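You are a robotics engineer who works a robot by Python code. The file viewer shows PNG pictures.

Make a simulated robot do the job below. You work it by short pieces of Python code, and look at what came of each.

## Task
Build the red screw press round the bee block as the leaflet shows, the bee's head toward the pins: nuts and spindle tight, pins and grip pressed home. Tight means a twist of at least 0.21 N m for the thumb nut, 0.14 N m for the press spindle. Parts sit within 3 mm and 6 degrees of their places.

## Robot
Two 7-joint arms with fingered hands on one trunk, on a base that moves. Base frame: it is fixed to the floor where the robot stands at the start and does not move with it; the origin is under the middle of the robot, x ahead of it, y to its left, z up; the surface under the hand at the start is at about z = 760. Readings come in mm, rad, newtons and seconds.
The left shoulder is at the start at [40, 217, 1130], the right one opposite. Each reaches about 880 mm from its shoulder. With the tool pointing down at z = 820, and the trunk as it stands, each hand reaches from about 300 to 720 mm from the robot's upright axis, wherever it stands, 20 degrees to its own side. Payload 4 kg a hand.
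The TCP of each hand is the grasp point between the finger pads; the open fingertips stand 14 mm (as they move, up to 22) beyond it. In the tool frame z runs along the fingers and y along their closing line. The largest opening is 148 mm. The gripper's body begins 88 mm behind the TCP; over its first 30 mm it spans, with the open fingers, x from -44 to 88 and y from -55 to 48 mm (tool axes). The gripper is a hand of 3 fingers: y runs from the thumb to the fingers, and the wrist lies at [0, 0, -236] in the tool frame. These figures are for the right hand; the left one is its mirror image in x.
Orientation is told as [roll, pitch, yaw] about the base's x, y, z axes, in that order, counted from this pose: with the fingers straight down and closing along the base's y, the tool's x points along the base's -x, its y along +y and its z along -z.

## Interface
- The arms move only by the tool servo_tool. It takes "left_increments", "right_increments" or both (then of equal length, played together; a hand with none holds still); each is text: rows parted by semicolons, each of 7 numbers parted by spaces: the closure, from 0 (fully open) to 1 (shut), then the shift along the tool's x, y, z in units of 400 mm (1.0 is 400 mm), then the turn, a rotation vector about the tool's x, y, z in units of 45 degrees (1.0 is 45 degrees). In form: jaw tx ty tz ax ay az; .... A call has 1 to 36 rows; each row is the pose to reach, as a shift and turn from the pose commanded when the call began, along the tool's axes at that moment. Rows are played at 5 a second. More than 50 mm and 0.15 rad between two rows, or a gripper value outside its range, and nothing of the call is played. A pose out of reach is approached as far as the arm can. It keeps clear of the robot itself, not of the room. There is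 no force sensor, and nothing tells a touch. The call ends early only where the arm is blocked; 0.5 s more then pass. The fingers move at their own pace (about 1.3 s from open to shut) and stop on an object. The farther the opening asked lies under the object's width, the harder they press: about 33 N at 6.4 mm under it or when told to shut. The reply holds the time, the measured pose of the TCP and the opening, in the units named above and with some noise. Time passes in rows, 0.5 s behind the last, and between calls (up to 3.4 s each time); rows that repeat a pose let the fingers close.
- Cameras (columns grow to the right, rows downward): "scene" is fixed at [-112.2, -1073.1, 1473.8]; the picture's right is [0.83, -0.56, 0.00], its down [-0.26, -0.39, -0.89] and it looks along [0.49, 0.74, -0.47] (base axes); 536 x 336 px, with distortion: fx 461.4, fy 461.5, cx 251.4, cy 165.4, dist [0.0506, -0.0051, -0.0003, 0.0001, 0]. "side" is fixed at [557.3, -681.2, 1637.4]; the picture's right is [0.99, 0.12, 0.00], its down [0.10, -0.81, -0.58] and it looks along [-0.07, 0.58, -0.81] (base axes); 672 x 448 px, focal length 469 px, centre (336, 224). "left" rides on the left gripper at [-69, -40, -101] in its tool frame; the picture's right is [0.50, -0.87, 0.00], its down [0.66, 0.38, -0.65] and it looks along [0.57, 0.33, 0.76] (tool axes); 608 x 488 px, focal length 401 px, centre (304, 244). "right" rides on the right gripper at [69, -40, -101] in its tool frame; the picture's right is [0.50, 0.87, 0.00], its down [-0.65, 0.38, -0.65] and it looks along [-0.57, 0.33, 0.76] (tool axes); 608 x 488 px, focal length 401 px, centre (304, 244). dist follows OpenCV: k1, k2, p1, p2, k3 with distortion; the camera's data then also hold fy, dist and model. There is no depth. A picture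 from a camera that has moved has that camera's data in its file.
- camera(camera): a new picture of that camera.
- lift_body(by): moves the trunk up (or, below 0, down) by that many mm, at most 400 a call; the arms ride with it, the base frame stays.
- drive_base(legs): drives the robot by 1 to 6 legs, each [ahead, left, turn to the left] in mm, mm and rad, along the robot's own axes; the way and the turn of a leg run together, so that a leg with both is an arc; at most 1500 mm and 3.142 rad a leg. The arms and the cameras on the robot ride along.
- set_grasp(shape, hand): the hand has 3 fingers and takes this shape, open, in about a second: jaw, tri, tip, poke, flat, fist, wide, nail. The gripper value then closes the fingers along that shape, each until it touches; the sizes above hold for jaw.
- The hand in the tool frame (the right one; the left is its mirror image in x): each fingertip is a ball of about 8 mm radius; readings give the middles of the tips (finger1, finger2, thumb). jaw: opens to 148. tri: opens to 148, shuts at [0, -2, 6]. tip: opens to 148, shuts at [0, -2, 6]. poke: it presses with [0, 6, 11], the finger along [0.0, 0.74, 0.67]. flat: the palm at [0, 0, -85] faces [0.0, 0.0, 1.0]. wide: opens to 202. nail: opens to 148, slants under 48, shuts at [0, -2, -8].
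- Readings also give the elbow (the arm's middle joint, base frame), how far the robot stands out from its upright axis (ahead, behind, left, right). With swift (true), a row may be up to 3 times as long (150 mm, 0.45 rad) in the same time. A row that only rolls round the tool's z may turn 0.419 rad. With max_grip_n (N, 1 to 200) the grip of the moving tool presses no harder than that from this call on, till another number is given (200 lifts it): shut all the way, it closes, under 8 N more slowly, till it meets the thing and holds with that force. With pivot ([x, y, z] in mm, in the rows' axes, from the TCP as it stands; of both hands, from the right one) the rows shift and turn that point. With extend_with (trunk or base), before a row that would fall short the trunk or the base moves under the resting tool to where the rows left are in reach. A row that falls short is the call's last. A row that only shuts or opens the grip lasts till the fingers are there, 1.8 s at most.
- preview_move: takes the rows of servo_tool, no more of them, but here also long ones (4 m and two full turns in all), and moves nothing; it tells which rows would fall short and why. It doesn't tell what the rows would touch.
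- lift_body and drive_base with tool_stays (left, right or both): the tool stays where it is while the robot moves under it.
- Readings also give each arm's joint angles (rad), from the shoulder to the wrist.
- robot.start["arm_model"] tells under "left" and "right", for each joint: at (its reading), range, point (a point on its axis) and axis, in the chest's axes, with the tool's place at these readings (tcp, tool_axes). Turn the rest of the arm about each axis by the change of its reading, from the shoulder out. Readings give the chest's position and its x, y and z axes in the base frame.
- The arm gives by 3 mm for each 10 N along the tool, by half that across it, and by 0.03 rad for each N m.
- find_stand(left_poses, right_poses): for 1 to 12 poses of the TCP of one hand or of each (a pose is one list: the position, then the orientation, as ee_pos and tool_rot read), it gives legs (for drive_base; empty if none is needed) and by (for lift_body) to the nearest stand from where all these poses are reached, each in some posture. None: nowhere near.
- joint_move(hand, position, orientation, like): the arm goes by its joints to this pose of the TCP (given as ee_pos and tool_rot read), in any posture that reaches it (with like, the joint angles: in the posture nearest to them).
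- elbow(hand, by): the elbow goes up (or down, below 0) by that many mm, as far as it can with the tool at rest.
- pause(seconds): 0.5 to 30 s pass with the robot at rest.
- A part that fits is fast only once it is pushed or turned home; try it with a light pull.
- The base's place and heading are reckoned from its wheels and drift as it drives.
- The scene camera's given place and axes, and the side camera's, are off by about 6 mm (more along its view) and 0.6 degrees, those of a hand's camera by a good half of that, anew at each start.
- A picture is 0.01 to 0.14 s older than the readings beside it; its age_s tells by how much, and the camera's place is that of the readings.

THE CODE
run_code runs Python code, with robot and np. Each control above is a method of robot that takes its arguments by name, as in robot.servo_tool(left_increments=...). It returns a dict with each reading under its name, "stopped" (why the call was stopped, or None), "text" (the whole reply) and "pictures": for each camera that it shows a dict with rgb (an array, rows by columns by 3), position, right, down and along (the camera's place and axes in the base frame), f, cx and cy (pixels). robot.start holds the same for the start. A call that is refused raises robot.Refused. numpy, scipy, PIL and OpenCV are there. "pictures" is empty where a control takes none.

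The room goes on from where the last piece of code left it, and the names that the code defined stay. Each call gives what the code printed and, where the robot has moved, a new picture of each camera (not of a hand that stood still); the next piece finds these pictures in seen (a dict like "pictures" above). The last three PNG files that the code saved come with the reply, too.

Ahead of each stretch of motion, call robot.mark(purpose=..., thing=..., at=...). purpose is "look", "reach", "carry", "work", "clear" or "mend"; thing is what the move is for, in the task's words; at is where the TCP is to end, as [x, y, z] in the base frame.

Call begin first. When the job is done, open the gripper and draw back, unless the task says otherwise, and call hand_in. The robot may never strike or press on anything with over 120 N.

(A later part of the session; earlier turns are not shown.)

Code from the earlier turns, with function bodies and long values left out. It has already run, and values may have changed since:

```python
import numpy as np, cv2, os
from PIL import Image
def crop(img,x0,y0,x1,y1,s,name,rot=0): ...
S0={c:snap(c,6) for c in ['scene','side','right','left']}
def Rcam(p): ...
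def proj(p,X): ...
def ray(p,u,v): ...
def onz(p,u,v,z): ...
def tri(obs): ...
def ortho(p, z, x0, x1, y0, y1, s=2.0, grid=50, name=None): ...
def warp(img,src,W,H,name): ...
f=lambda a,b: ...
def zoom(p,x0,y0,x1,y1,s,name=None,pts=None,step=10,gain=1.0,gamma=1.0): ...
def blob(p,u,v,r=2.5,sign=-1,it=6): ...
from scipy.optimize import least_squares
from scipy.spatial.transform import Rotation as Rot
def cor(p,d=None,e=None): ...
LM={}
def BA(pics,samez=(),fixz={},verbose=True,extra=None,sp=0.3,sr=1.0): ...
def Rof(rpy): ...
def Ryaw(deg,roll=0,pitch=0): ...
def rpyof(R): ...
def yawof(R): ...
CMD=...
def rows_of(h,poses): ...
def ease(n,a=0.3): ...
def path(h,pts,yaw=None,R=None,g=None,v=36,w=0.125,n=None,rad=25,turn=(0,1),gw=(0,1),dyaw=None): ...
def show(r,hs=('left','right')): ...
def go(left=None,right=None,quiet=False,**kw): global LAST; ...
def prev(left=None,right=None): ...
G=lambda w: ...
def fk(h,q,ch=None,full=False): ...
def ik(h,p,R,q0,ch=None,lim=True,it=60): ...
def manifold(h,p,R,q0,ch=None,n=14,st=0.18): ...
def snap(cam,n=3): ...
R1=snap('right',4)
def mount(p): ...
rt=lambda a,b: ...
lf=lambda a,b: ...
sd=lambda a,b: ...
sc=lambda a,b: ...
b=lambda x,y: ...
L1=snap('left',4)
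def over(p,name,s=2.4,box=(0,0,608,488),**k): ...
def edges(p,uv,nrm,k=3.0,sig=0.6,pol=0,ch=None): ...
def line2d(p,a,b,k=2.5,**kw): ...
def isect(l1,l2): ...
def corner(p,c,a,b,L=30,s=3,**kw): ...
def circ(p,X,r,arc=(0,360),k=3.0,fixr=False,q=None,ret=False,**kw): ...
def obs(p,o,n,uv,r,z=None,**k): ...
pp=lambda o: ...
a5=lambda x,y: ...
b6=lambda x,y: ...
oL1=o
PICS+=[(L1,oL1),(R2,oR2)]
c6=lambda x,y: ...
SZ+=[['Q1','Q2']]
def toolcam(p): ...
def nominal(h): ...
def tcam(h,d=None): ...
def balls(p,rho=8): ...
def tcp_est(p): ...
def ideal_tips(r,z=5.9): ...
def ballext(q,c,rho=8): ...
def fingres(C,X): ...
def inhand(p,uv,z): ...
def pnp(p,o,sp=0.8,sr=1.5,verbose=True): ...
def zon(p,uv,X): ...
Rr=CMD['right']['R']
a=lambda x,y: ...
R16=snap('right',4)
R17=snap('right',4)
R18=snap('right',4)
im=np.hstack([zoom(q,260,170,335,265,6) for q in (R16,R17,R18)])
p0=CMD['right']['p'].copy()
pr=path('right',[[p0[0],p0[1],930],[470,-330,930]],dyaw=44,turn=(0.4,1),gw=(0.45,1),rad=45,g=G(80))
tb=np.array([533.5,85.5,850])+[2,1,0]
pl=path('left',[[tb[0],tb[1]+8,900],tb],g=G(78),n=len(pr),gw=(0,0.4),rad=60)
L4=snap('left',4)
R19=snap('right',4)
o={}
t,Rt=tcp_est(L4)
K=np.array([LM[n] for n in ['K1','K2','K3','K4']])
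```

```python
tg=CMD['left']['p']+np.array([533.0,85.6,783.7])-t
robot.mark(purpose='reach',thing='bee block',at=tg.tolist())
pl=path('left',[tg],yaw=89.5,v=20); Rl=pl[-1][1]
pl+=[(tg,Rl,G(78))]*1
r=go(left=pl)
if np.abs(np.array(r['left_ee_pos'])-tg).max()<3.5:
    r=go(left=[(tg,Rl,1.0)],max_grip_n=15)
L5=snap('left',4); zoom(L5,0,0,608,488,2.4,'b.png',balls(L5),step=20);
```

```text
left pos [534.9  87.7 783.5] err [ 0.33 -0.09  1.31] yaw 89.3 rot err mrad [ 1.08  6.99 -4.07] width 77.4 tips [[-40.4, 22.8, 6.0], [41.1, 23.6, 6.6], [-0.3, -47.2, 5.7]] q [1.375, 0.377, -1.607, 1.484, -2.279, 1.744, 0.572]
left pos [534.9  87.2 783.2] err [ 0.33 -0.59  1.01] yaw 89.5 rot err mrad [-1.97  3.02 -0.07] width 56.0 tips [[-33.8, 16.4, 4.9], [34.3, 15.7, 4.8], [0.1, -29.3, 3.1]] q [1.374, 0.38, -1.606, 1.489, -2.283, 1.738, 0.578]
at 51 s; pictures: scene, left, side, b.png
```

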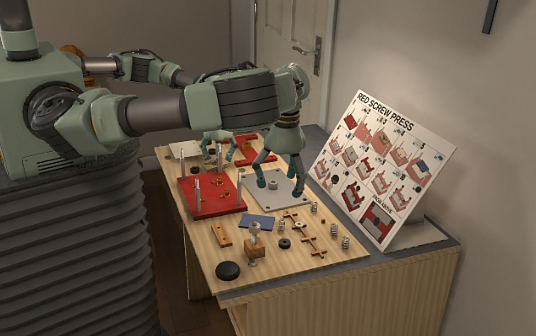

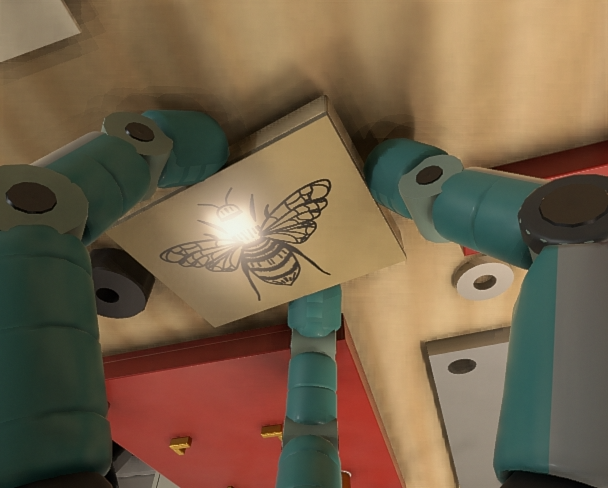

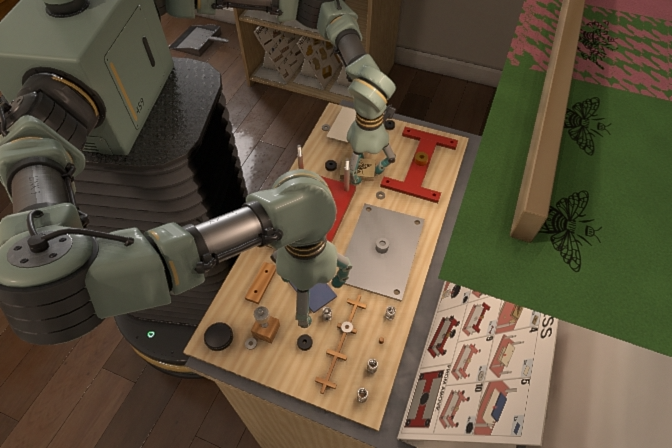

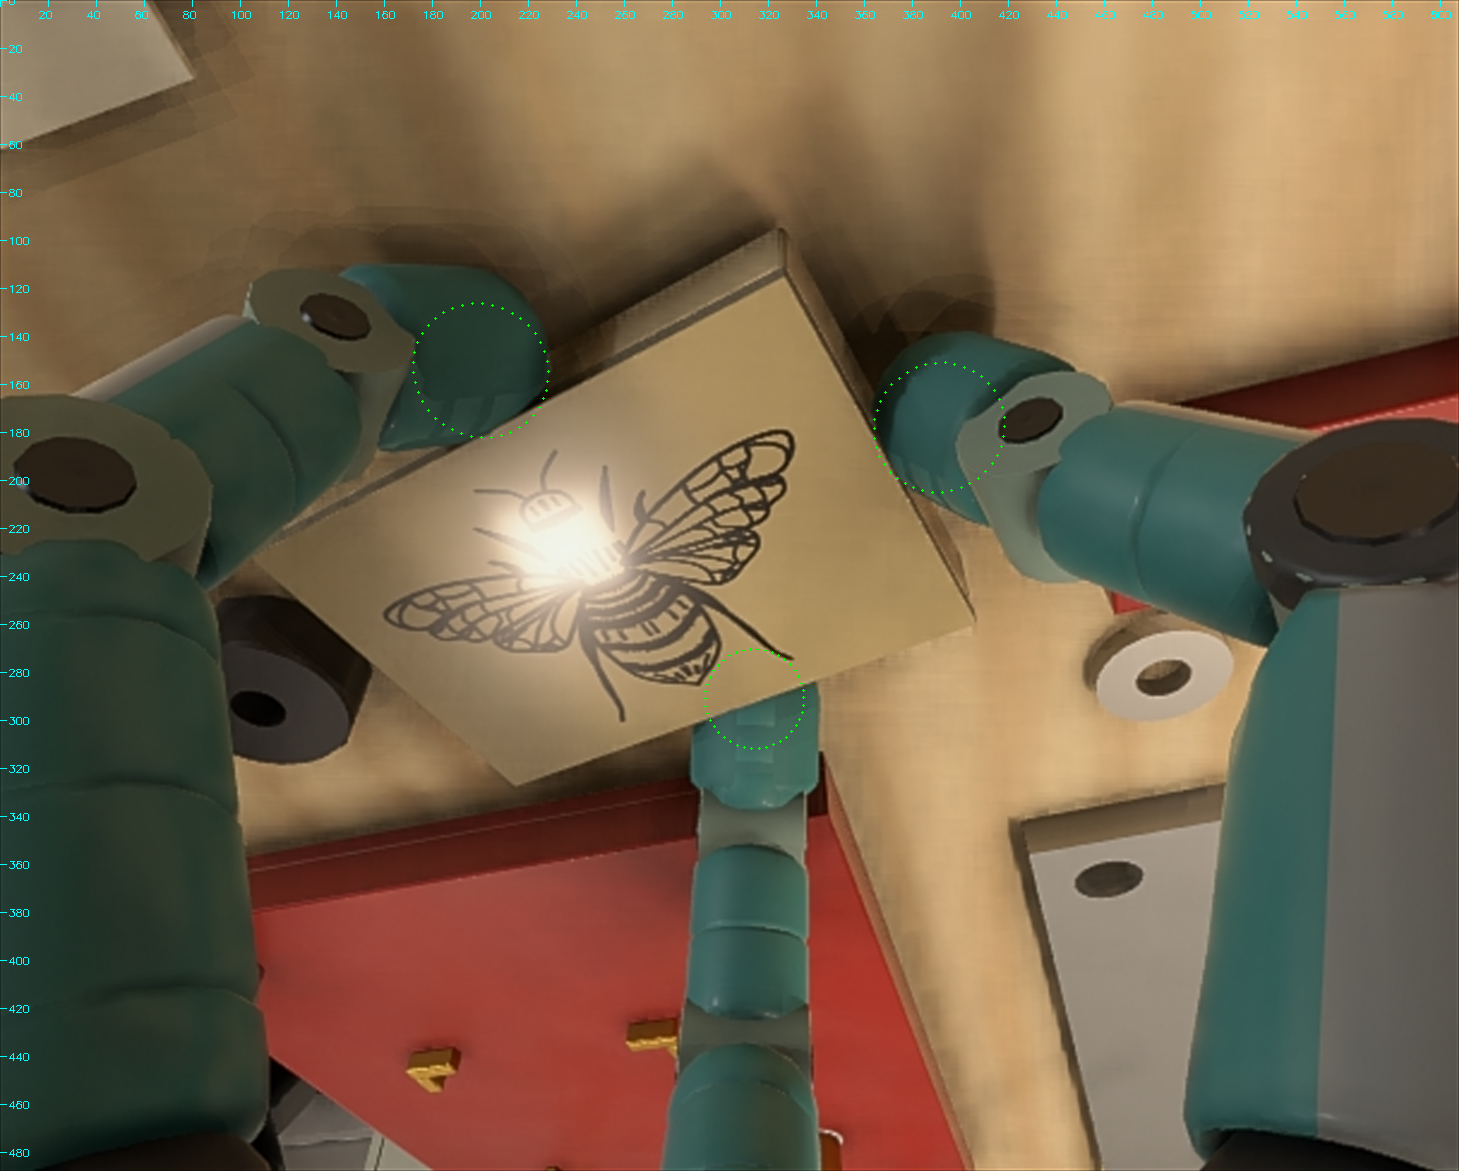

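```python
def baseframe():
    P=np.array([LM[n] for n in ['TFL','TFR','TNR','TNL']]); Q=np.array([LM[n] for n in ['RF1','RF2','RN2','RN1']])
    c=(P.mean(0)[:2]+Q.mean(0)[:2])/2
    u=(P[0]+P[3]-P[1]-P[2]+Q[0]+Q[3]-Q[1]-Q[2])[:2]; v=(P[0]+P[1]-P[2]-P[3]+Q[0]+Q[1]-Q[2]-Q[3])[:2]
    d=np.array([u[1],-u[0]])*1.5+v; ang=np.arctan2(d[1],d[0]); return c,ang,P,Q
BC,BANG,P,Q=baseframe(); print(BC,np.degrees(BANG),P.mean(0),Q.mean(0))
def kit(v,u,z): return np.array([BC[0]+v*np.cos(BANG)-u*np.sin(BANG),BC[1]+v*np.sin(BANG)+u*np.cos(BANG),z])
def unkit(X): d=np.asarray(X)[:2]-BC; return np.array([d[0]*np.cos(BANG)+d[1]*np.sin(BANG),-d[0]*np.sin(BANG)+d[1]*np.cos(BANG)])
print([unkit(x) for x in P],[unkit(x) for x in Q],unkit(LM['W1']),unkit(LM['W2']))
def korth(p,z,v0,v1,u0,u1,s,name=None,grid=10,lines=()):
    q=cor(p); W=int((u1-u0)*s);H=int((v1-v0)*s); jj,ii=np.meshgrid(np.arange(W)+.5,np.arange(H)+.5); v=v1-ii/s;u=u1-jj/s
    X=np.stack([BC[0]+v*np.cos(BANG)-u*np.sin(BANG),BC[1]+v*np.sin(BANG)+u*np.cos(BANG),np.full(v.shape,float(z))],-1)
    uv=proj(q,X).astype(np.float32); im=np.ascontiguousarray(cv2.remap(np.asarray(p['rgb'],np.float32),uv[...,0]-.5,uv[...,1]-.5,cv2.INTER_CUBIC).clip(0,255).astype(np.uint8))
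    px=lambda v,u:(int(round((u1-u)*s-.5)),int(round((v1-v)*s-.5)))
    if grid:
        for v in np.arange(np.ceil(v0/grid)*grid,v1,grid): cv2.putText(im,'%d'%v,(8,px(v,0)[1]+4),0,0.35,(0,255,255),1); cv2.line(im,(0,px(v,0)[1]),(6,px(v,0)[1]),(0,255,255))
        for u in np.arange(np.ceil(u0/grid)*grid,u1,grid): cv2.putText(im,'%d'%u,(px(0,u)[0]-8,18),0,0.35,(0,255,255),1); cv2.line(im,(px(0,u)[0],0),(px(0,u)[0],6),(0,255,255))
    for L in lines: cv2.polylines(im,[np.array([px(*a) for a in L])],True,(0,255,0),1)
    if name: Image.fromarray(im).save(name)
    return im
rect=lambda a,b,v=0,u=0:[(v+a,u+b),(v+a,u-b),(v-a,u-b),(v-a,u+b)]
ims=[korth(p,788.1,-45,50,-55,55,6.5,lines=[rect(29,41)]) for p in (L1,L4,R1,S0['left'])]
Image.fromarray(np.vstack([np.hstack(ims[:2]),np.hstack(ims[2:])])).save('a.png')
def rectpose(p,uvs,a,b,x0,tilt=0.03):
    """pose in the tool frame of a rectangle with corners (+a,+b),(+a,-b),(-a,-b),(-a,+b)"""
    t=tcam(p['cam']); M=np.array([[a,b,0],[a,-b,0],[-a,-b,0],[-a,b,0]]); ok=[i for i,u in enumerate(uvs) if u is not None]
    f=lambda x:np.r_[(proj(t,Rot.from_euler('zyx',x[3:]).apply(M[ok])+x[:3])-np.array([uvs[i] for i in ok])).ravel()/0.4,x[4:]/tilt]
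    s=least_squares(f,np.array(x0,float)); return s.x,np.round(s.fun,1)
kk=[corner(L5,a(516,786),a(375,663),a(973,624)),corner(L5,a(973,624),a(830,675),a(783,277)),corner(L5,a(783,277),a(850,400),a(600,375)),isect(line2d(L5,a(600,375),a(770,285)),line2d(L5,a(500,772),a(290,585)))]
print(kk)
print(rectpose(L5,[kk[0],kk[3],kk[2],kk[1]],29,41,[0,10,0,0,0,0]))
```

```text
[417.42 -63.35] -13.782121541528753 [417.42 -63.49 886.87] [417.42 -63.21 784.05]
[array([57.03, 91.46]), array([ 57.14, -91.93]), array([-56.91, -92.04]), array([-57.12,  91.96])] [array([ 75.01, 109.78]), array([  74.79, -109.48]), array([ -74.9 , -109.09]), array([-75.03, 109.34])] [38.19 35.25] [ 38.18 -34.97]
[(np.float64(214.63069042812677), np.float64(327.73075757406866)), (np.float64(407.2288544116166), np.float64(259.9183187895187)), (np.float64(326.925967556785), np.float64(115.11857523297026)), (np.float64(103.75447554870799), np.float64(232.6166310829111))]
(array([48.89, 57.3 , 79.06,  1.45, -2.68, -0.44]), array([ 103.1,  -22.8,  190.7,  -83.3, -147.1,   80.7, -170.9,   20.4,  -89.5,  -14.6]))
at 51 s; pictures: a.png
```

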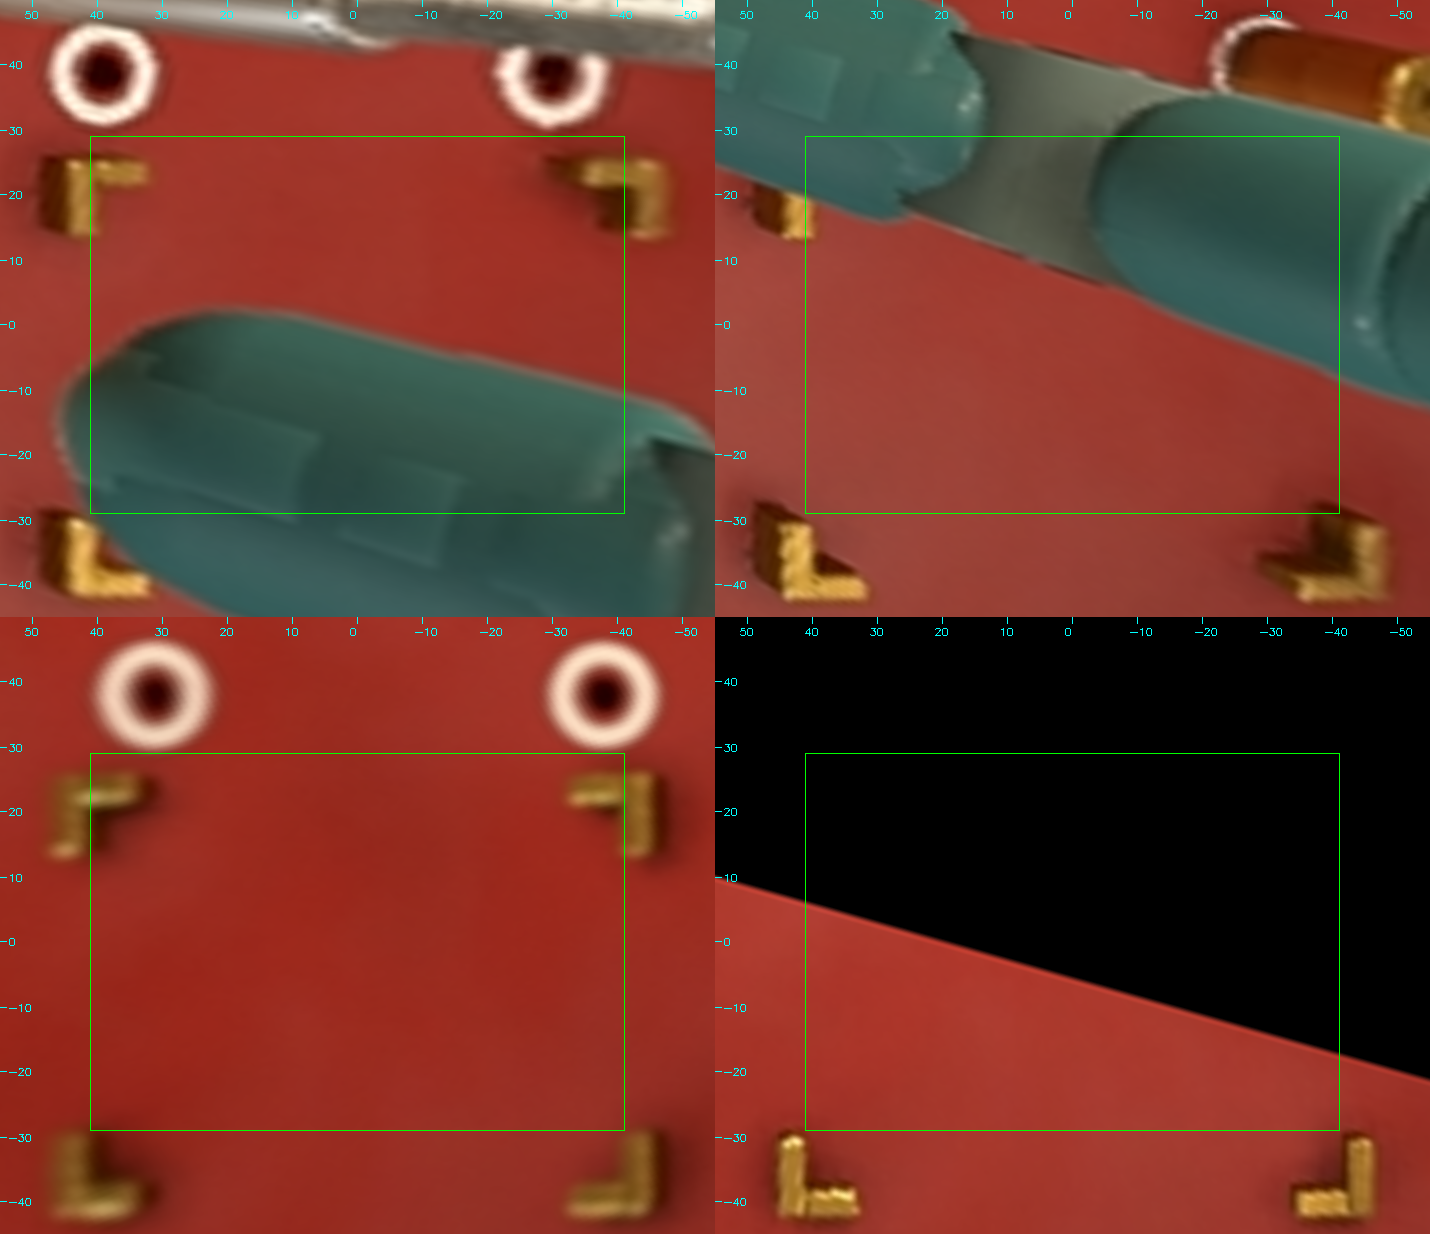

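```python
xb,res=rectpose(L5,kk,29,41,[0,10,0,0,0,0]); print(xb,np.degrees(xb[3:]),res)
o={}; obs(L5,o,'PA',a(1108,879),6.55); obs(L5,o,'S3',a(1163,675),11,arc=(60,300)); obs(L5,o,'N2',a(258,708),4.1,k=2); pnp(L5,o); t,Rt=tcp_est(L5); print(t,t-CMD['left']['p'],'block',t+Rt@xb[:3])
ims=[korth(p,789,-45,50,-55,55,6.5,lines=[rect(30,42,-8)]) for p in (L1,L4,R1,S0['left'])]
Image.fromarray(np.vstack([np.hstack(ims[:2]),np.hstack(ims[2:])])).save('a.png')
```

```text
[-0.16 18.28 -1.46 -0.   -0.    0.03] [-0.14 -0.04  1.77] [ 0.3  0.4 -0.  -0.3  0.   0.3 -0.2 -0.4 -0.   1. ]
PA [551.49 -33.26 776.75] 6.68 0.07
S3 [576.08  15.68 772.36] 11.1 0.08
N2 [446.98  92.2  780.76] 4.32 0.07
e [-0.13  0.03  1.2   0.21  0.06  0.18] {'PA': [-0.0, 0.2], 'S3': [-0.1, -0.2], 'N2': [0.1, 0.0]}
[532.94  86.24 783.36] [-1.62 -1.55  1.17] block [514.67  86.61 784.85]
at 51 s; pictures: a.png
```

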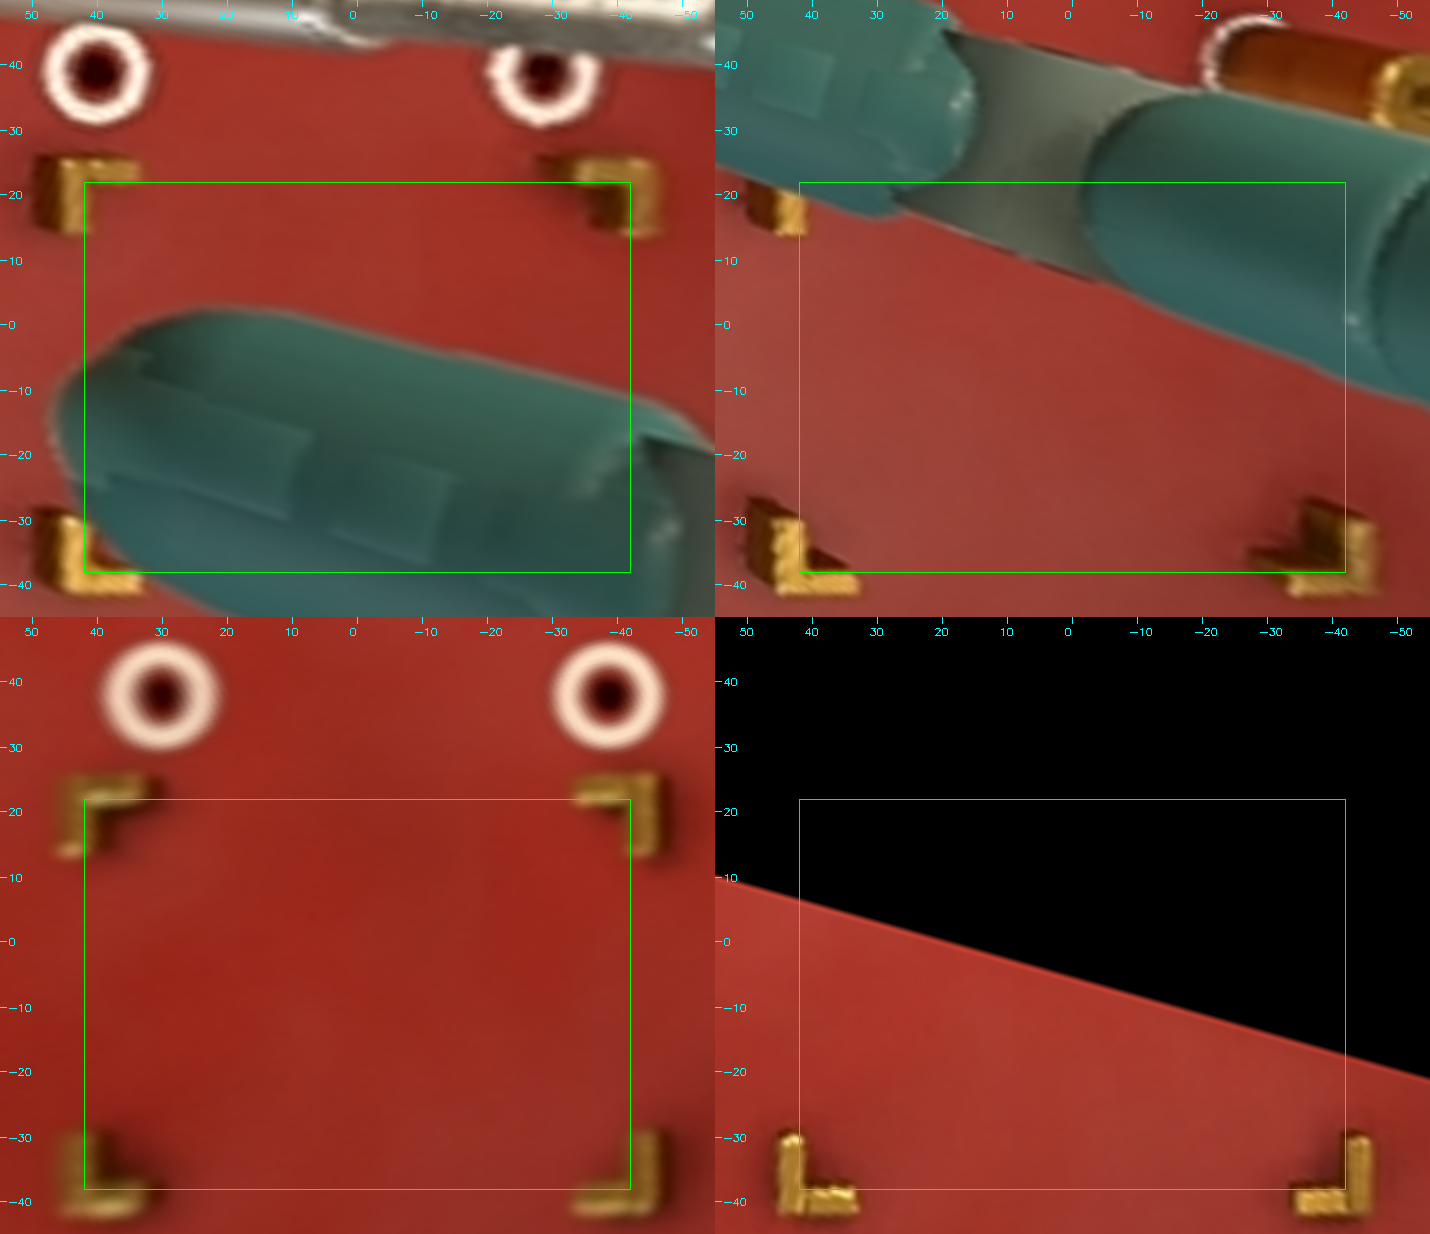

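```python
def place_pose(x,center,yaw_obj):
    """tool pose that puts a held flat part (pose x in the tool) level at center, turned as the tool would be at yaw_obj"""
    Rb=Rot.from_euler('zyx',x[3:]).as_matrix(); Rw=Ryaw(yaw_obj); Rt=Rw@Rb.T; return np.asarray(center)-Rt@x[:3],Rt
KY=np.degrees(BANG)
pt,Rt_=place_pose(xb,kit(-8,0,784.05+15+15),KY); print(pt,rpyof(Rt_))
p0=CMD['left']['p'].copy(); pt=pt+[1,1,-1]
robot.mark(purpose='carry',thing='bee block',at=(pt-[0,0,15]).tolist())
pl=path('left',[[p0[0],p0[1],935],[pt[0],pt[1],935],pt],R=Rt_,turn=(0.24,0.8),rad=45,w=0.14)
print(len(pl)); prev(left=pl)
r=go(left=pl)
L6=snap('left',4); over(L6,'b.png')
```

```text
[405.11 -79.1  812.02] [ 0.03  0.   -0.24]
30
every row is in reach
left fingertips at the last pose, as now bent (base frame): [[442.0, -71.0, 808.0], [376.0, -55.0, 808.0], [398.0, -106.0, 808.0]]
left pos [405.5 -79.  811.7] err [-0.61 -0.9   0.68] yaw -13.8 rot err mrad [0.36 1.27 1.92] width 54.8 tips [[-34.4, 16.9, 4.4], [34.7, 17.3, 4.8], [-0.4, -27.0, 3.6]] q [1.534, 0.002, -1.794, 1.693, -2.14, 1.656, -0.607]
at 58 s; pictures: scene, left, side, b.png
```

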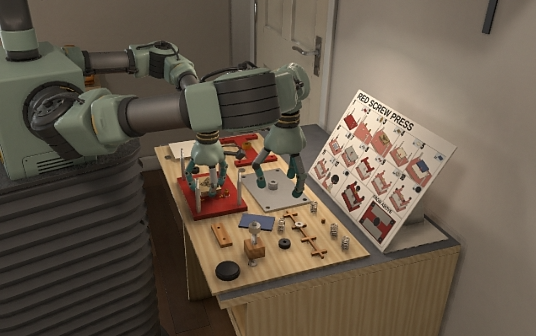

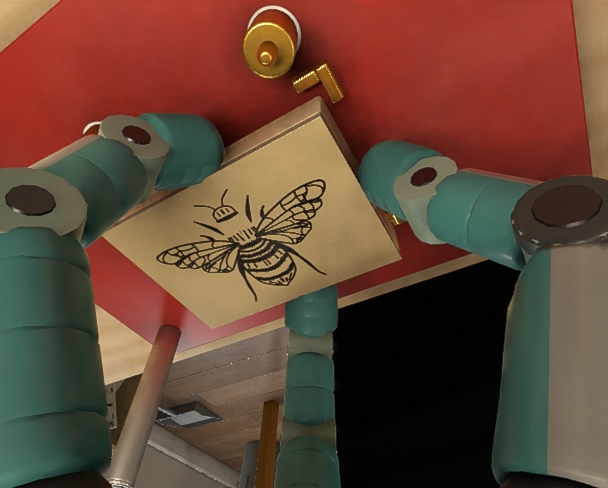

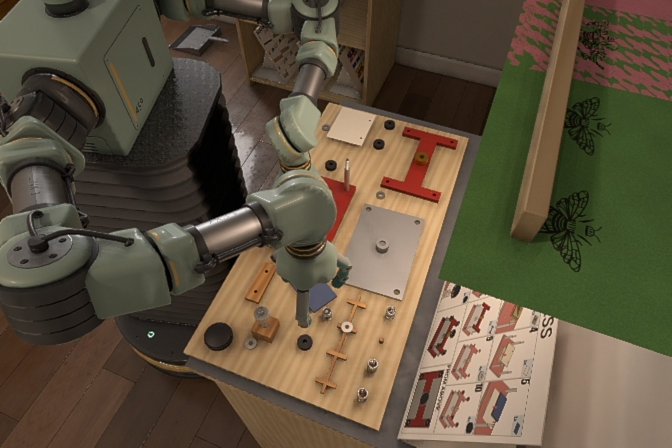

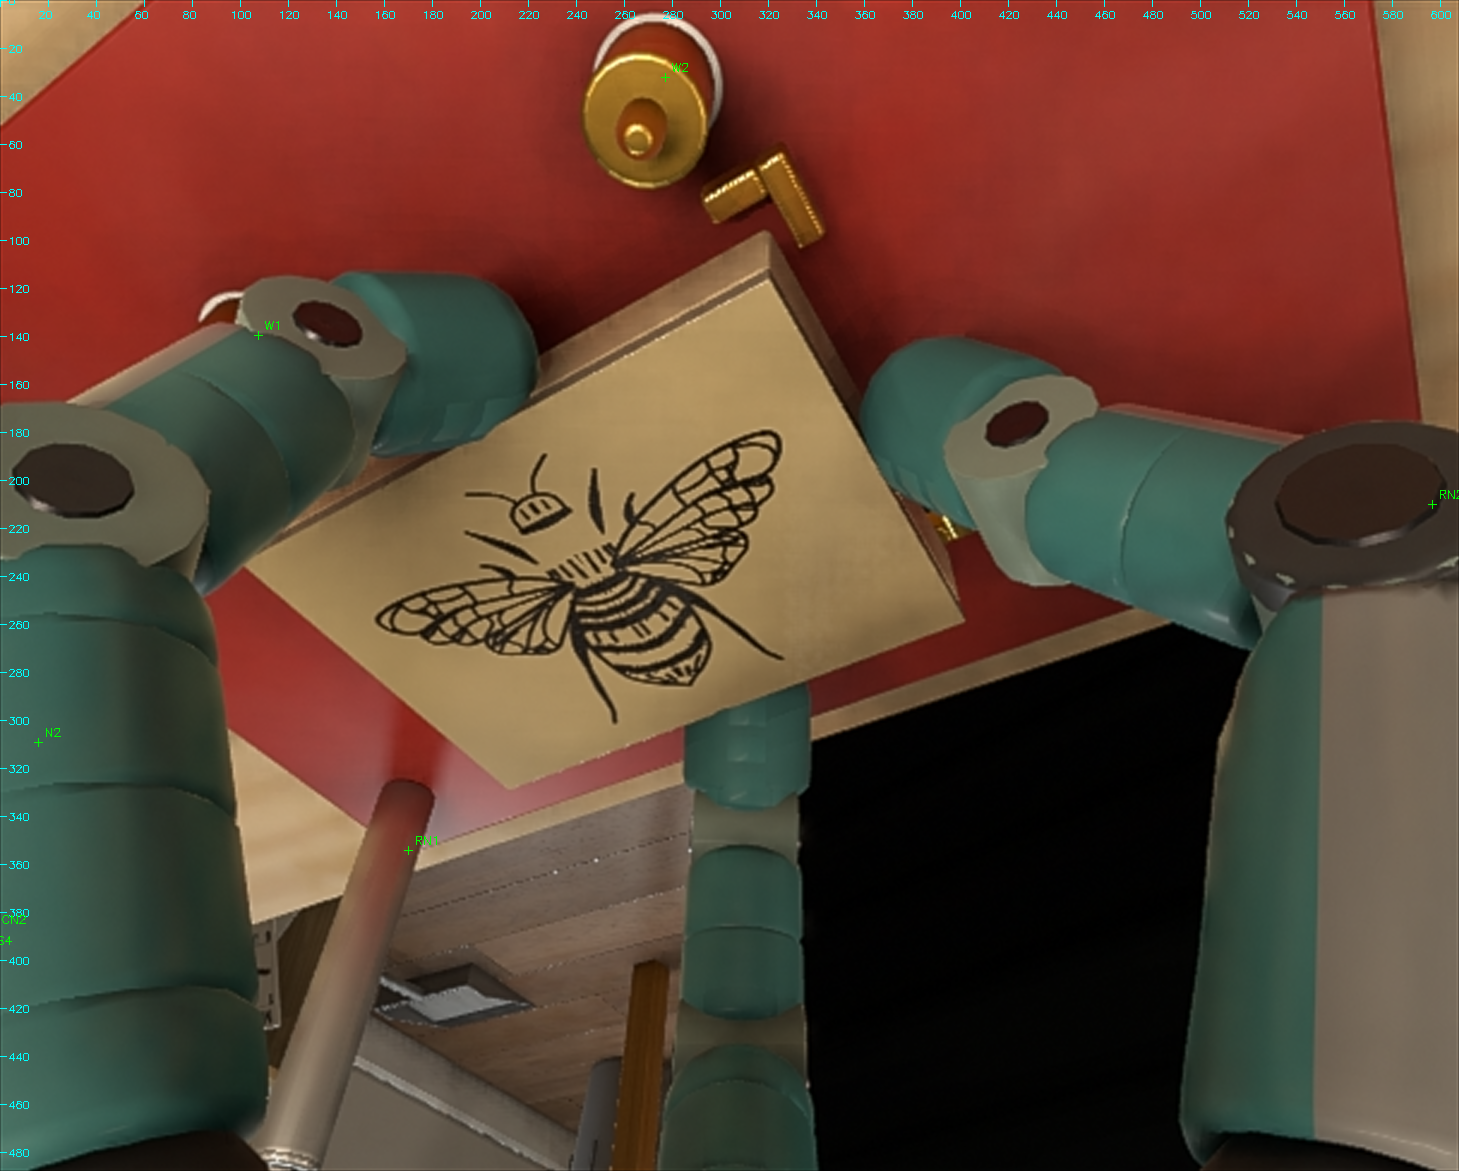

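```python
def seg(A,B,n=30):
    A=np.array(A,float);B=np.array(B,float); s=np.linspace(0,1,n)[:,None]; return A+s*(B-A),np.tile((B-A)/np.linalg.norm(B-A),(n,1))
def arc(C,r,a0=0,a1=360,st=5):
    th=np.radians(np.arange(a0,a1,st)); return np.array(C)+r*np.c_[np.cos(th),np.sin(th),0*th],np.c_[-np.sin(th),np.cos(th),0*th]
def edgepnp(p,curves,pts={},k=6,sp=1.0,sr=1.5,mask=None,name=None,wmin=3):
    e=p.get('e',np.zeros(6)).copy(); X=np.vstack([c[0] for c in curves]); T=np.vstack([c[1] for c in curves]); gi=np.concatenate([[i]*len(c[0]) for i,c in enumerate(curves)])
    ns=list(pts); PX=np.array([LM[n] for n in ns]).reshape(-1,3); PU=np.array([pts[n][:2] for n in ns]).reshape(-1,2)
    for kk_ in (k,k*0.6,2.0,1.5):
        q=cor(p,e=e); uv=proj(q,X); t=proj(q,X+T*0.01)-uv; t/=np.linalg.norm(t,axis=1)[:,None]; N=np.c_[t[:,1],-t[:,0]]
        E,w=edges(p,uv,N,kk_); m=(w>wmin)&((X-q['position'])@q['along']>10)
        if mask is not None: m&=mask(uv)
        f=lambda e:np.r_[((proj(cor(p,e=e),X[m])-E[m])*N[m]).sum(1)/1.0,((proj(cor(p,e=e),PX)-PU)/0.3).ravel(),e/np.array([sp]*3+[sr]*3)]
        e=least_squares(f,e,loss='cauchy',f_scale=0.8).x
    p['e']=e; res=((proj(cor(p),X)-E)*N).sum(1)
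    print('e',e,[(i,int((m&(gi==i)).sum()),round(float(np.median(res[m&(gi==i)])),2)) for i in range(len(curves)) if (m&(gi==i)).any()],{n:np.round(a,1).tolist() for n,a in zip(ns,proj(cor(p),PX)-PU)})
    if name: zoom(p,0,0,608,488,2.4,name,proj(cor(p),X[m]),step=20)
def nothand(p):
    im=np.asarray(p['rgb']); teal=((im[...,1]>im[...,0]+6)&(im[...,1]>25)).astype(np.uint8); teal=cv2.dilate(teal,np.ones((9,9)))
    return lambda uv:teal[np.clip(uv[:,1].astype(int),0,487),np.clip(uv[:,0].astype(int),0,607)]==0
ZB=784.05
o={}; obs(L6,o,'W2',a(658,78),7.95,arc=(-75,75),pol=-1,k=4,fixr=True); obs(L6,o,'W1',a(247,335),7.95,arc=(-25,35),pol=-1,k=6,fixr=True); o.pop('W1')
pnp(L6,o,sp=1.2)
cur=[seg(kit(75,-5,ZB),kit(75,25,ZB)),seg(kit(25,-109.5,ZB),kit(-45,-109.5,ZB)),seg(kit(-75,60,ZB),kit(-75,92,ZB)),seg(kit(-75,-60,ZB),kit(-75,15,ZB)),seg(kit(-60,109.5,ZB),kit(-25,109.5,ZB)),arc(LM['W1'],7.95,-90,-20)]
edgepnp(L6,cur,o,name='b.png',mask=nothand(L6))
t,Rt=tcp_est(L6); print(t,t-CMD['left']['p'])
l1=line2d(L6,a(520,787),a(950,627));l2=line2d(L6,a(960,612),a(775,290));l3=line2d(L6,a(760,286),a(530,410));l4=line2d(L6,a(255,575),a(500,780))
kk=[isect(l4,l1),isect(l1,l2),isect(l2,l3),isect(l3,l4)]
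xb,res=rectpose(L6,kk,29,41,[0,10,0,0,0,0]); print(xb,np.degrees(xb[3:]),res)
Rb=Rt@Rot.from_euler('zyx',xb[3:]).as_matrix(); cb=t+Rt@xb[:3]; print('block',cb,unkit(cb),np.degrees(rpyof(Rb)),KY)
print('pin2 top',zon(L6,circ(L6,onz(cor(L6),*a(647,121),799),7,k=2)[2],LM['W2']),LM['W2'])
```

```text
W2 [ 445.97 -104.88  784.16] 7.95 0.06
W1 [464.24 -37.28 784.19] 7.95 0.54
e [ 0.91 -1.04 -0.43 -0.21 -0.15 -0.09] {'W2': [0.0, -0.0]}
e [-0.06 -0.98 -0.02  0.81 -2.82 -4.82] [(0, 13, -0.11), (1, 22, -0.13), (2, 30, 0.19), (3, 23, 0.13), (4, 30, -0.26), (5, 6, -0.22)] {'W2': [1.2, -1.4]}
[404.92 -80.46 810.5 ] [-1.19 -2.36 -0.52]
[-0.2  19.89 -0.95 -0.01  0.    0.02] [-0.39  0.09  1.01] [ 0.1  0.3  0.1 -0.3 -0.1  0.3 -0.1 -0.3  0.1  0.6]
block [409.88 -61.23 812.  ] [-7.84  0.26] [  0.55   0.35 -13.48] -13.782121541528753
pin2 top (np.float64(799.5999999999731), np.float64(1.873631831739868)) [ 446.17 -106.41  784.16]
at 58 s; pictures: b.png
```

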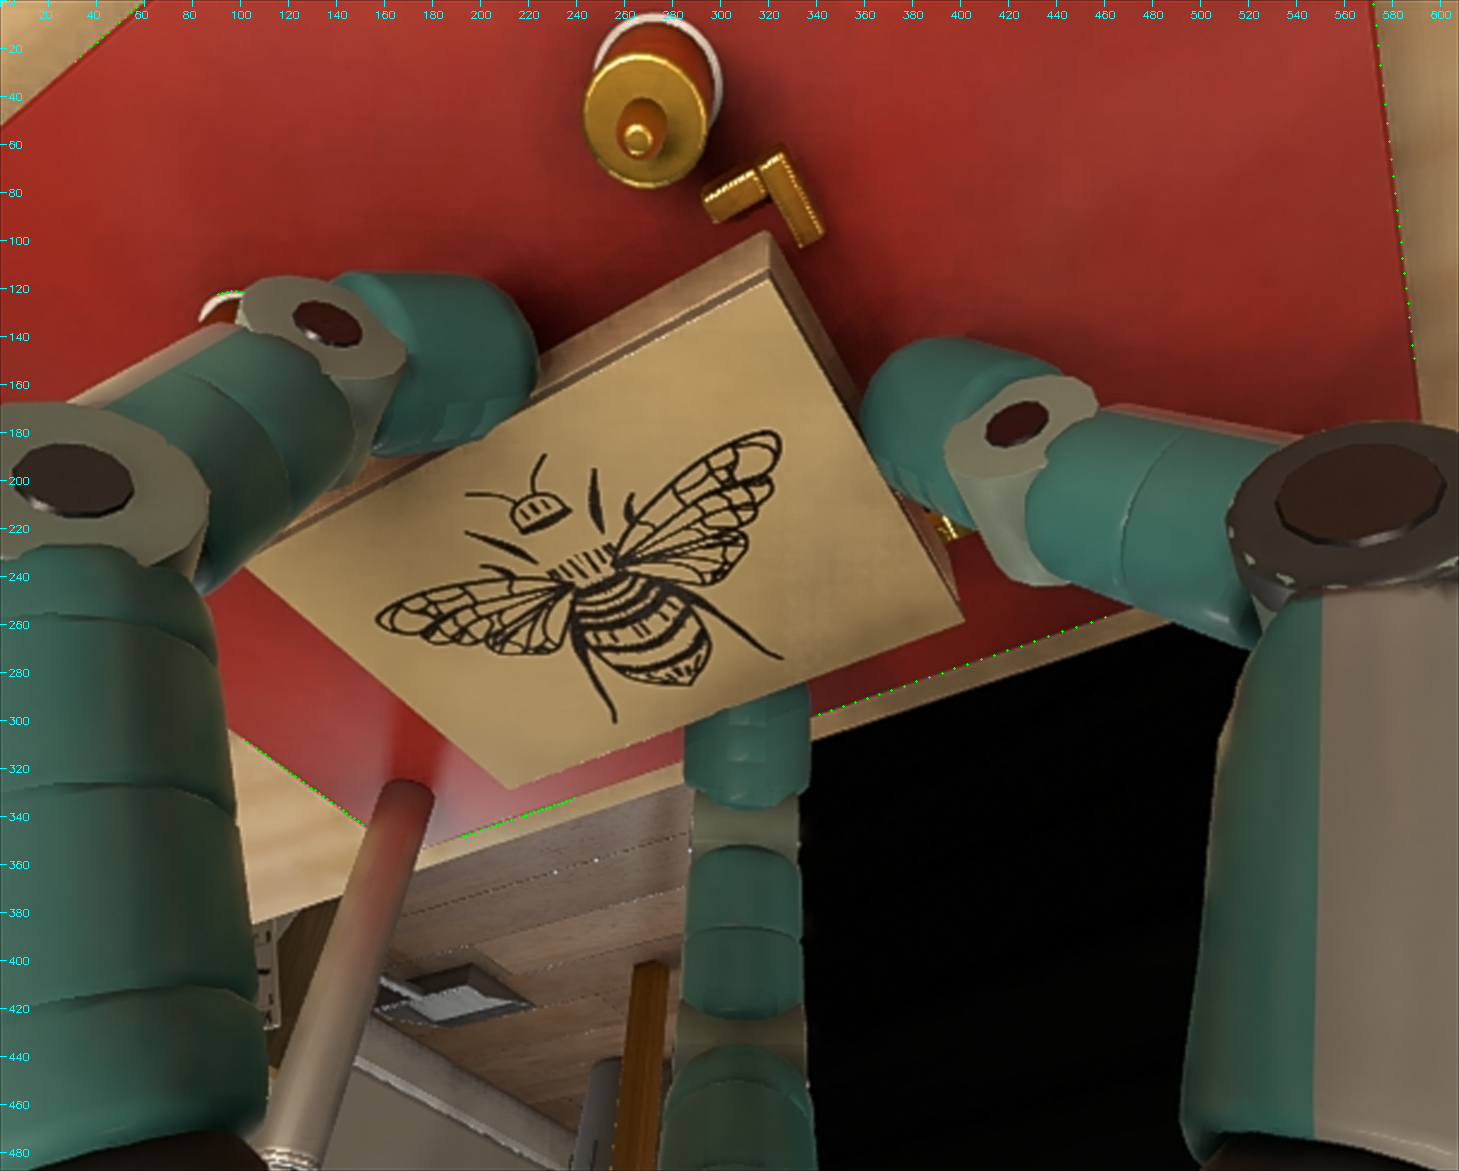

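```python
for hu,hv in [(110,75),(110,75.3)]:
    cur=[seg(kit(hv,-5,ZB),kit(hv,25,ZB)),seg(kit(25,-hu,ZB),kit(-45,-hu,ZB)),seg(kit(-hv,60,ZB),kit(-hv,92,ZB)),seg(kit(-hv,-60,ZB),kit(-hv,15,ZB)),seg(kit(-60,hu,ZB),kit(-25,hu,ZB)),arc(LM['W1'],7.95,-90,-20),arc(LM['W2'],7.95,-120,30)]
    edgepnp(L6,cur,{},k=3,mask=nothand(L6))
    t,Rt=tcp_est(L6); Rb=Rt@Rot.from_euler('zyx',xb[3:]).as_matrix(); cb=t+Rt@xb[:3]; print('block',cb,unkit(cb),np.degrees(rpyof(Rb)))
korth(L6,789,5,55,-60,-15,16,'a.png',grid=5,lines=[rect(30,42,-8)]);
```

```text
e [ 0.8  -1.24 -0.41  1.53 -0.28 -1.96] [(0, 13, 0.49), (1, 22, -0.01), (2, 30, -0.38), (3, 23, 0.26), (4, 30, 0.13), (5, 6, 0.2), (6, 30, -0.27)] {}
block [409.79 -61.87 812.22] [-7.77 -0.38] [  0.76   0.27 -13.45]
e [ 0.47 -1.32 -0.63  2.67 -1.1  -4.57] [(0, 13, -0.14), (1, 22, -0.18), (2, 30, 0.1), (3, 24, 0.2), (4, 30, -0.25), (5, 4, 0.62), (6, 30, -0.18)] {}
block [410.02 -61.8  812.41] [-7.56 -0.26] [  0.67   0.4  -13.53]
at 58 s; pictures: a.png
```

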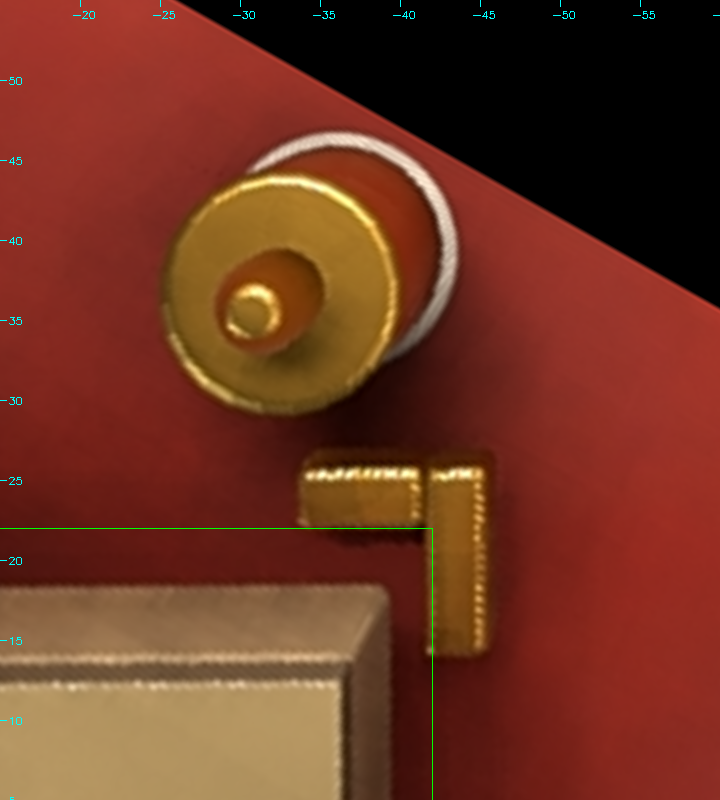

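```python
def cmd_for(h,p,pt,Rt_):
    t,Rt=tcp_est(p); c=p['cmd']; return pt-(t-c['p']), Rt_@Rt.T@c['R']
pt,Rt_=place_pose(xb,kit(-8.05,0,ZB+15),KY); pc,Rc=cmd_for('left',L6,pt,Rt_); print(pc,CMD['left']['p'],np.degrees(rpyof(Rc)))
robot.mark(purpose='carry',thing='bee block',at=pc.tolist())
Rm=Rot.from_rotvec(Rot.from_matrix(Rc@CMD['left']['R'].T).as_rotvec()*0.7).as_matrix()@CMD['left']['R']
r=go(left=[(pc+[0,0,11],Rm,1.0)]+[(pc+[0,0,z],Rc,1.0) for z in (8.5,6,3.5,1,-1)])
L7=snap('left',4); zoom(L7,0,0,608,488,2.4,'b.png',step=20);
```

```text
[405.61 -77.73 797.9 ] [406.11 -78.1  811.02] [  1.1   -0.36 -14.17]
left pos [404.9 -79.4 801. ] err [-0.71 -1.67  4.1 ] yaw -14.3 rot err mrad [ 4.01  8.61 -1.76] width 55.3 tips [[-34.0, 18.1, 5.3], [34.7, 17.3, 4.8], [-0.4, -27.0, 3.6]] q [1.515, 0.005, -1.805, 1.689, -2.152, 1.634, -0.609]
at 59 s; pictures: scene, left, side, b.png
```

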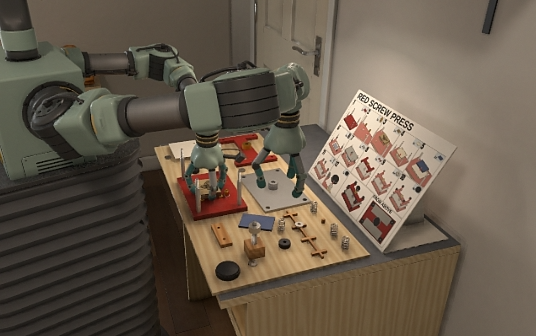

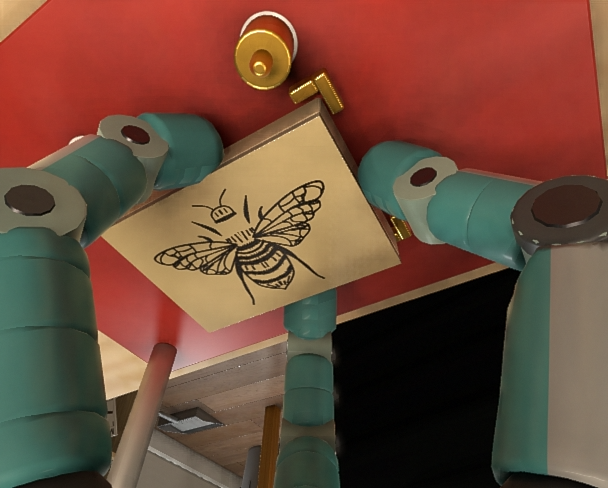

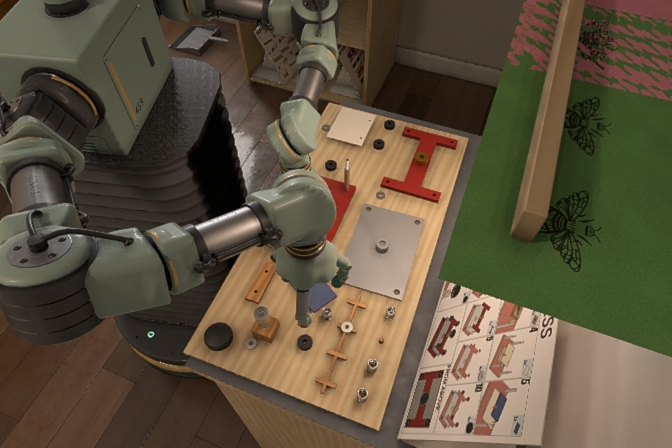

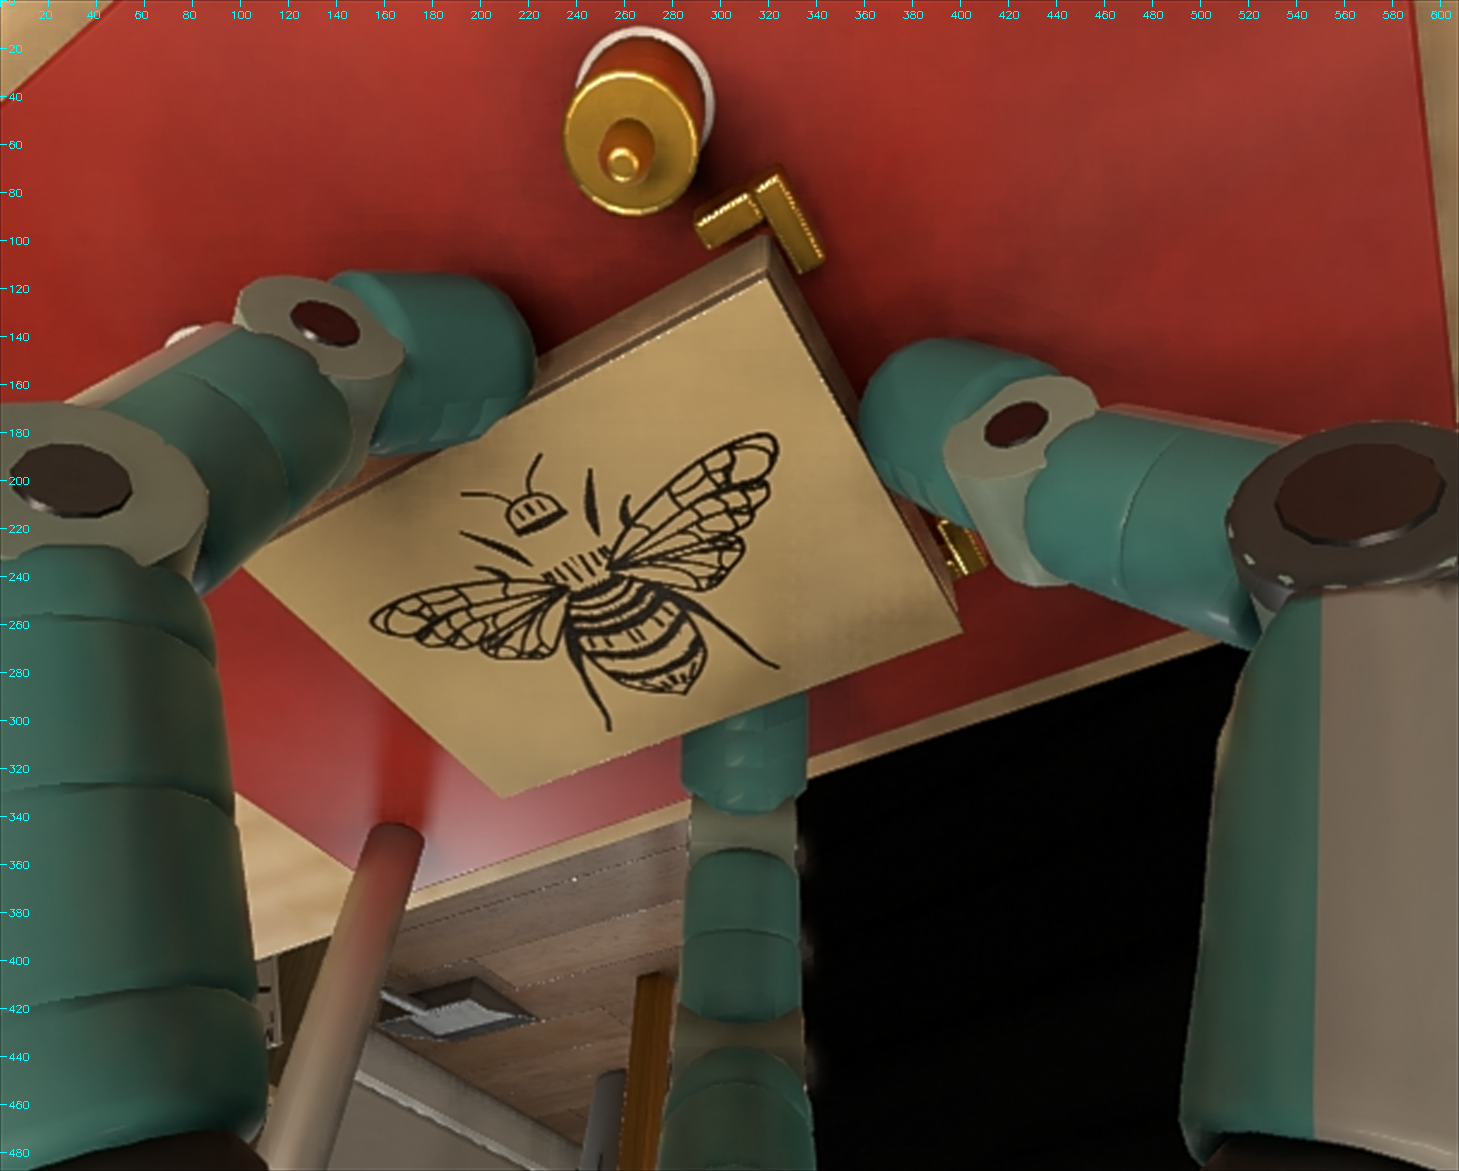

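```python
def loc_base_left(p,name=None,k=5):
    hu,hv=110,75
    cur=[seg(kit(hv,-5,ZB),kit(hv,25,ZB)),seg(kit(25,-hu,ZB),kit(-45,-hu,ZB)),seg(kit(-hv,60,ZB),kit(-hv,92,ZB)),seg(kit(-hv,-60,ZB),kit(-hv,15,ZB)),seg(kit(-60,hu,ZB),kit(-35,hu,ZB)),arc(LM['W2'],7.95,-120,30)]
    edgepnp(p,cur,{},k=k,mask=nothand(p),name=name)
o={}; obs(L7,o,'W2',a(645,95),7.95,arc=(-75,75),pol=-1,k=5,fixr=True); pnp(L7,o,sp=1.2); loc_base_left(L7)
t,Rt=tcp_est(L7); print(t,t-CMD['left']['p'])
l1=line2d(L7,a(512,794),a(950,637));l2=line2d(L7,a(956,622),a(772,290));l3=line2d(L7,a(757,286),a(530,410));l4=line2d(L7,a(252,575),a(495,788))
kk=[isect(l4,l1),isect(l1,l2),isect(l2,l3),isect(l3,l4)]
xb,res=rectpose(L7,kk,29,41,[0,10,0,0,0,0],tilt=0.1); print(xb,np.degrees(xb[3:]),res)
Rb=Rt@Rot.from_euler('zyx',xb[3:]).as_matrix(); cb=t+Rt@xb[:3]; print('block',cb,unkit(cb),np.degrees(rpyof(Rb)),KY)
for sx,sy in [(1,1),(1,-1),(-1,-1),(-1,1)]:
    X=cb+Rb@[29*sx,41*sy,15]; print(unkit(X),X[2]-ZB)
im=np.hstack([korth(L7,789,-50,35,-55,-20,13,grid=5,lines=[rect(30,42,-8)]),zoom(L7,285,60,420,260,5.525)[:1105]]); Image.fromarray(im).save('a.png')
```

```text
W2 [ 446.   -105.56  784.16] 7.95 0.08
e [ 0.46 -0.62 -0.26 -0.12 -0.07 -0.05] {'W2': [0.0, -0.0]}
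e [ 0.82 -3.66  0.63 14.11  0.08 -5.6 ] [(0, 18, 0.08), (1, 22, -0.06), (2, 30, -0.13), (3, 24, 0.09), (4, 30, 0.01), (5, 23, -0.14)] {}
[404.22 -81.11 799.66] [-1.39 -3.38  2.77]
[-0.69 20.23 -2.09 -0.    0.04  0.02] [-0.11  2.11  1.07] [-0.   0.2  0.2 -0.3 -0.1  0.3 -0.1 -0.3  0.4  0.2]
block [410.   -61.77 802.27] [-7.58 -0.23] [  0.42   3.02 -14.45] -13.782121541528753
[-36.84  41.22] 5.065770096732763
[-37.82 -40.77] 4.467836470097836
[ 20.09 -41.44] 1.4078904787528472
[21.08 40.55] 2.0058241053877737
at 59 s; pictures: a.png
```

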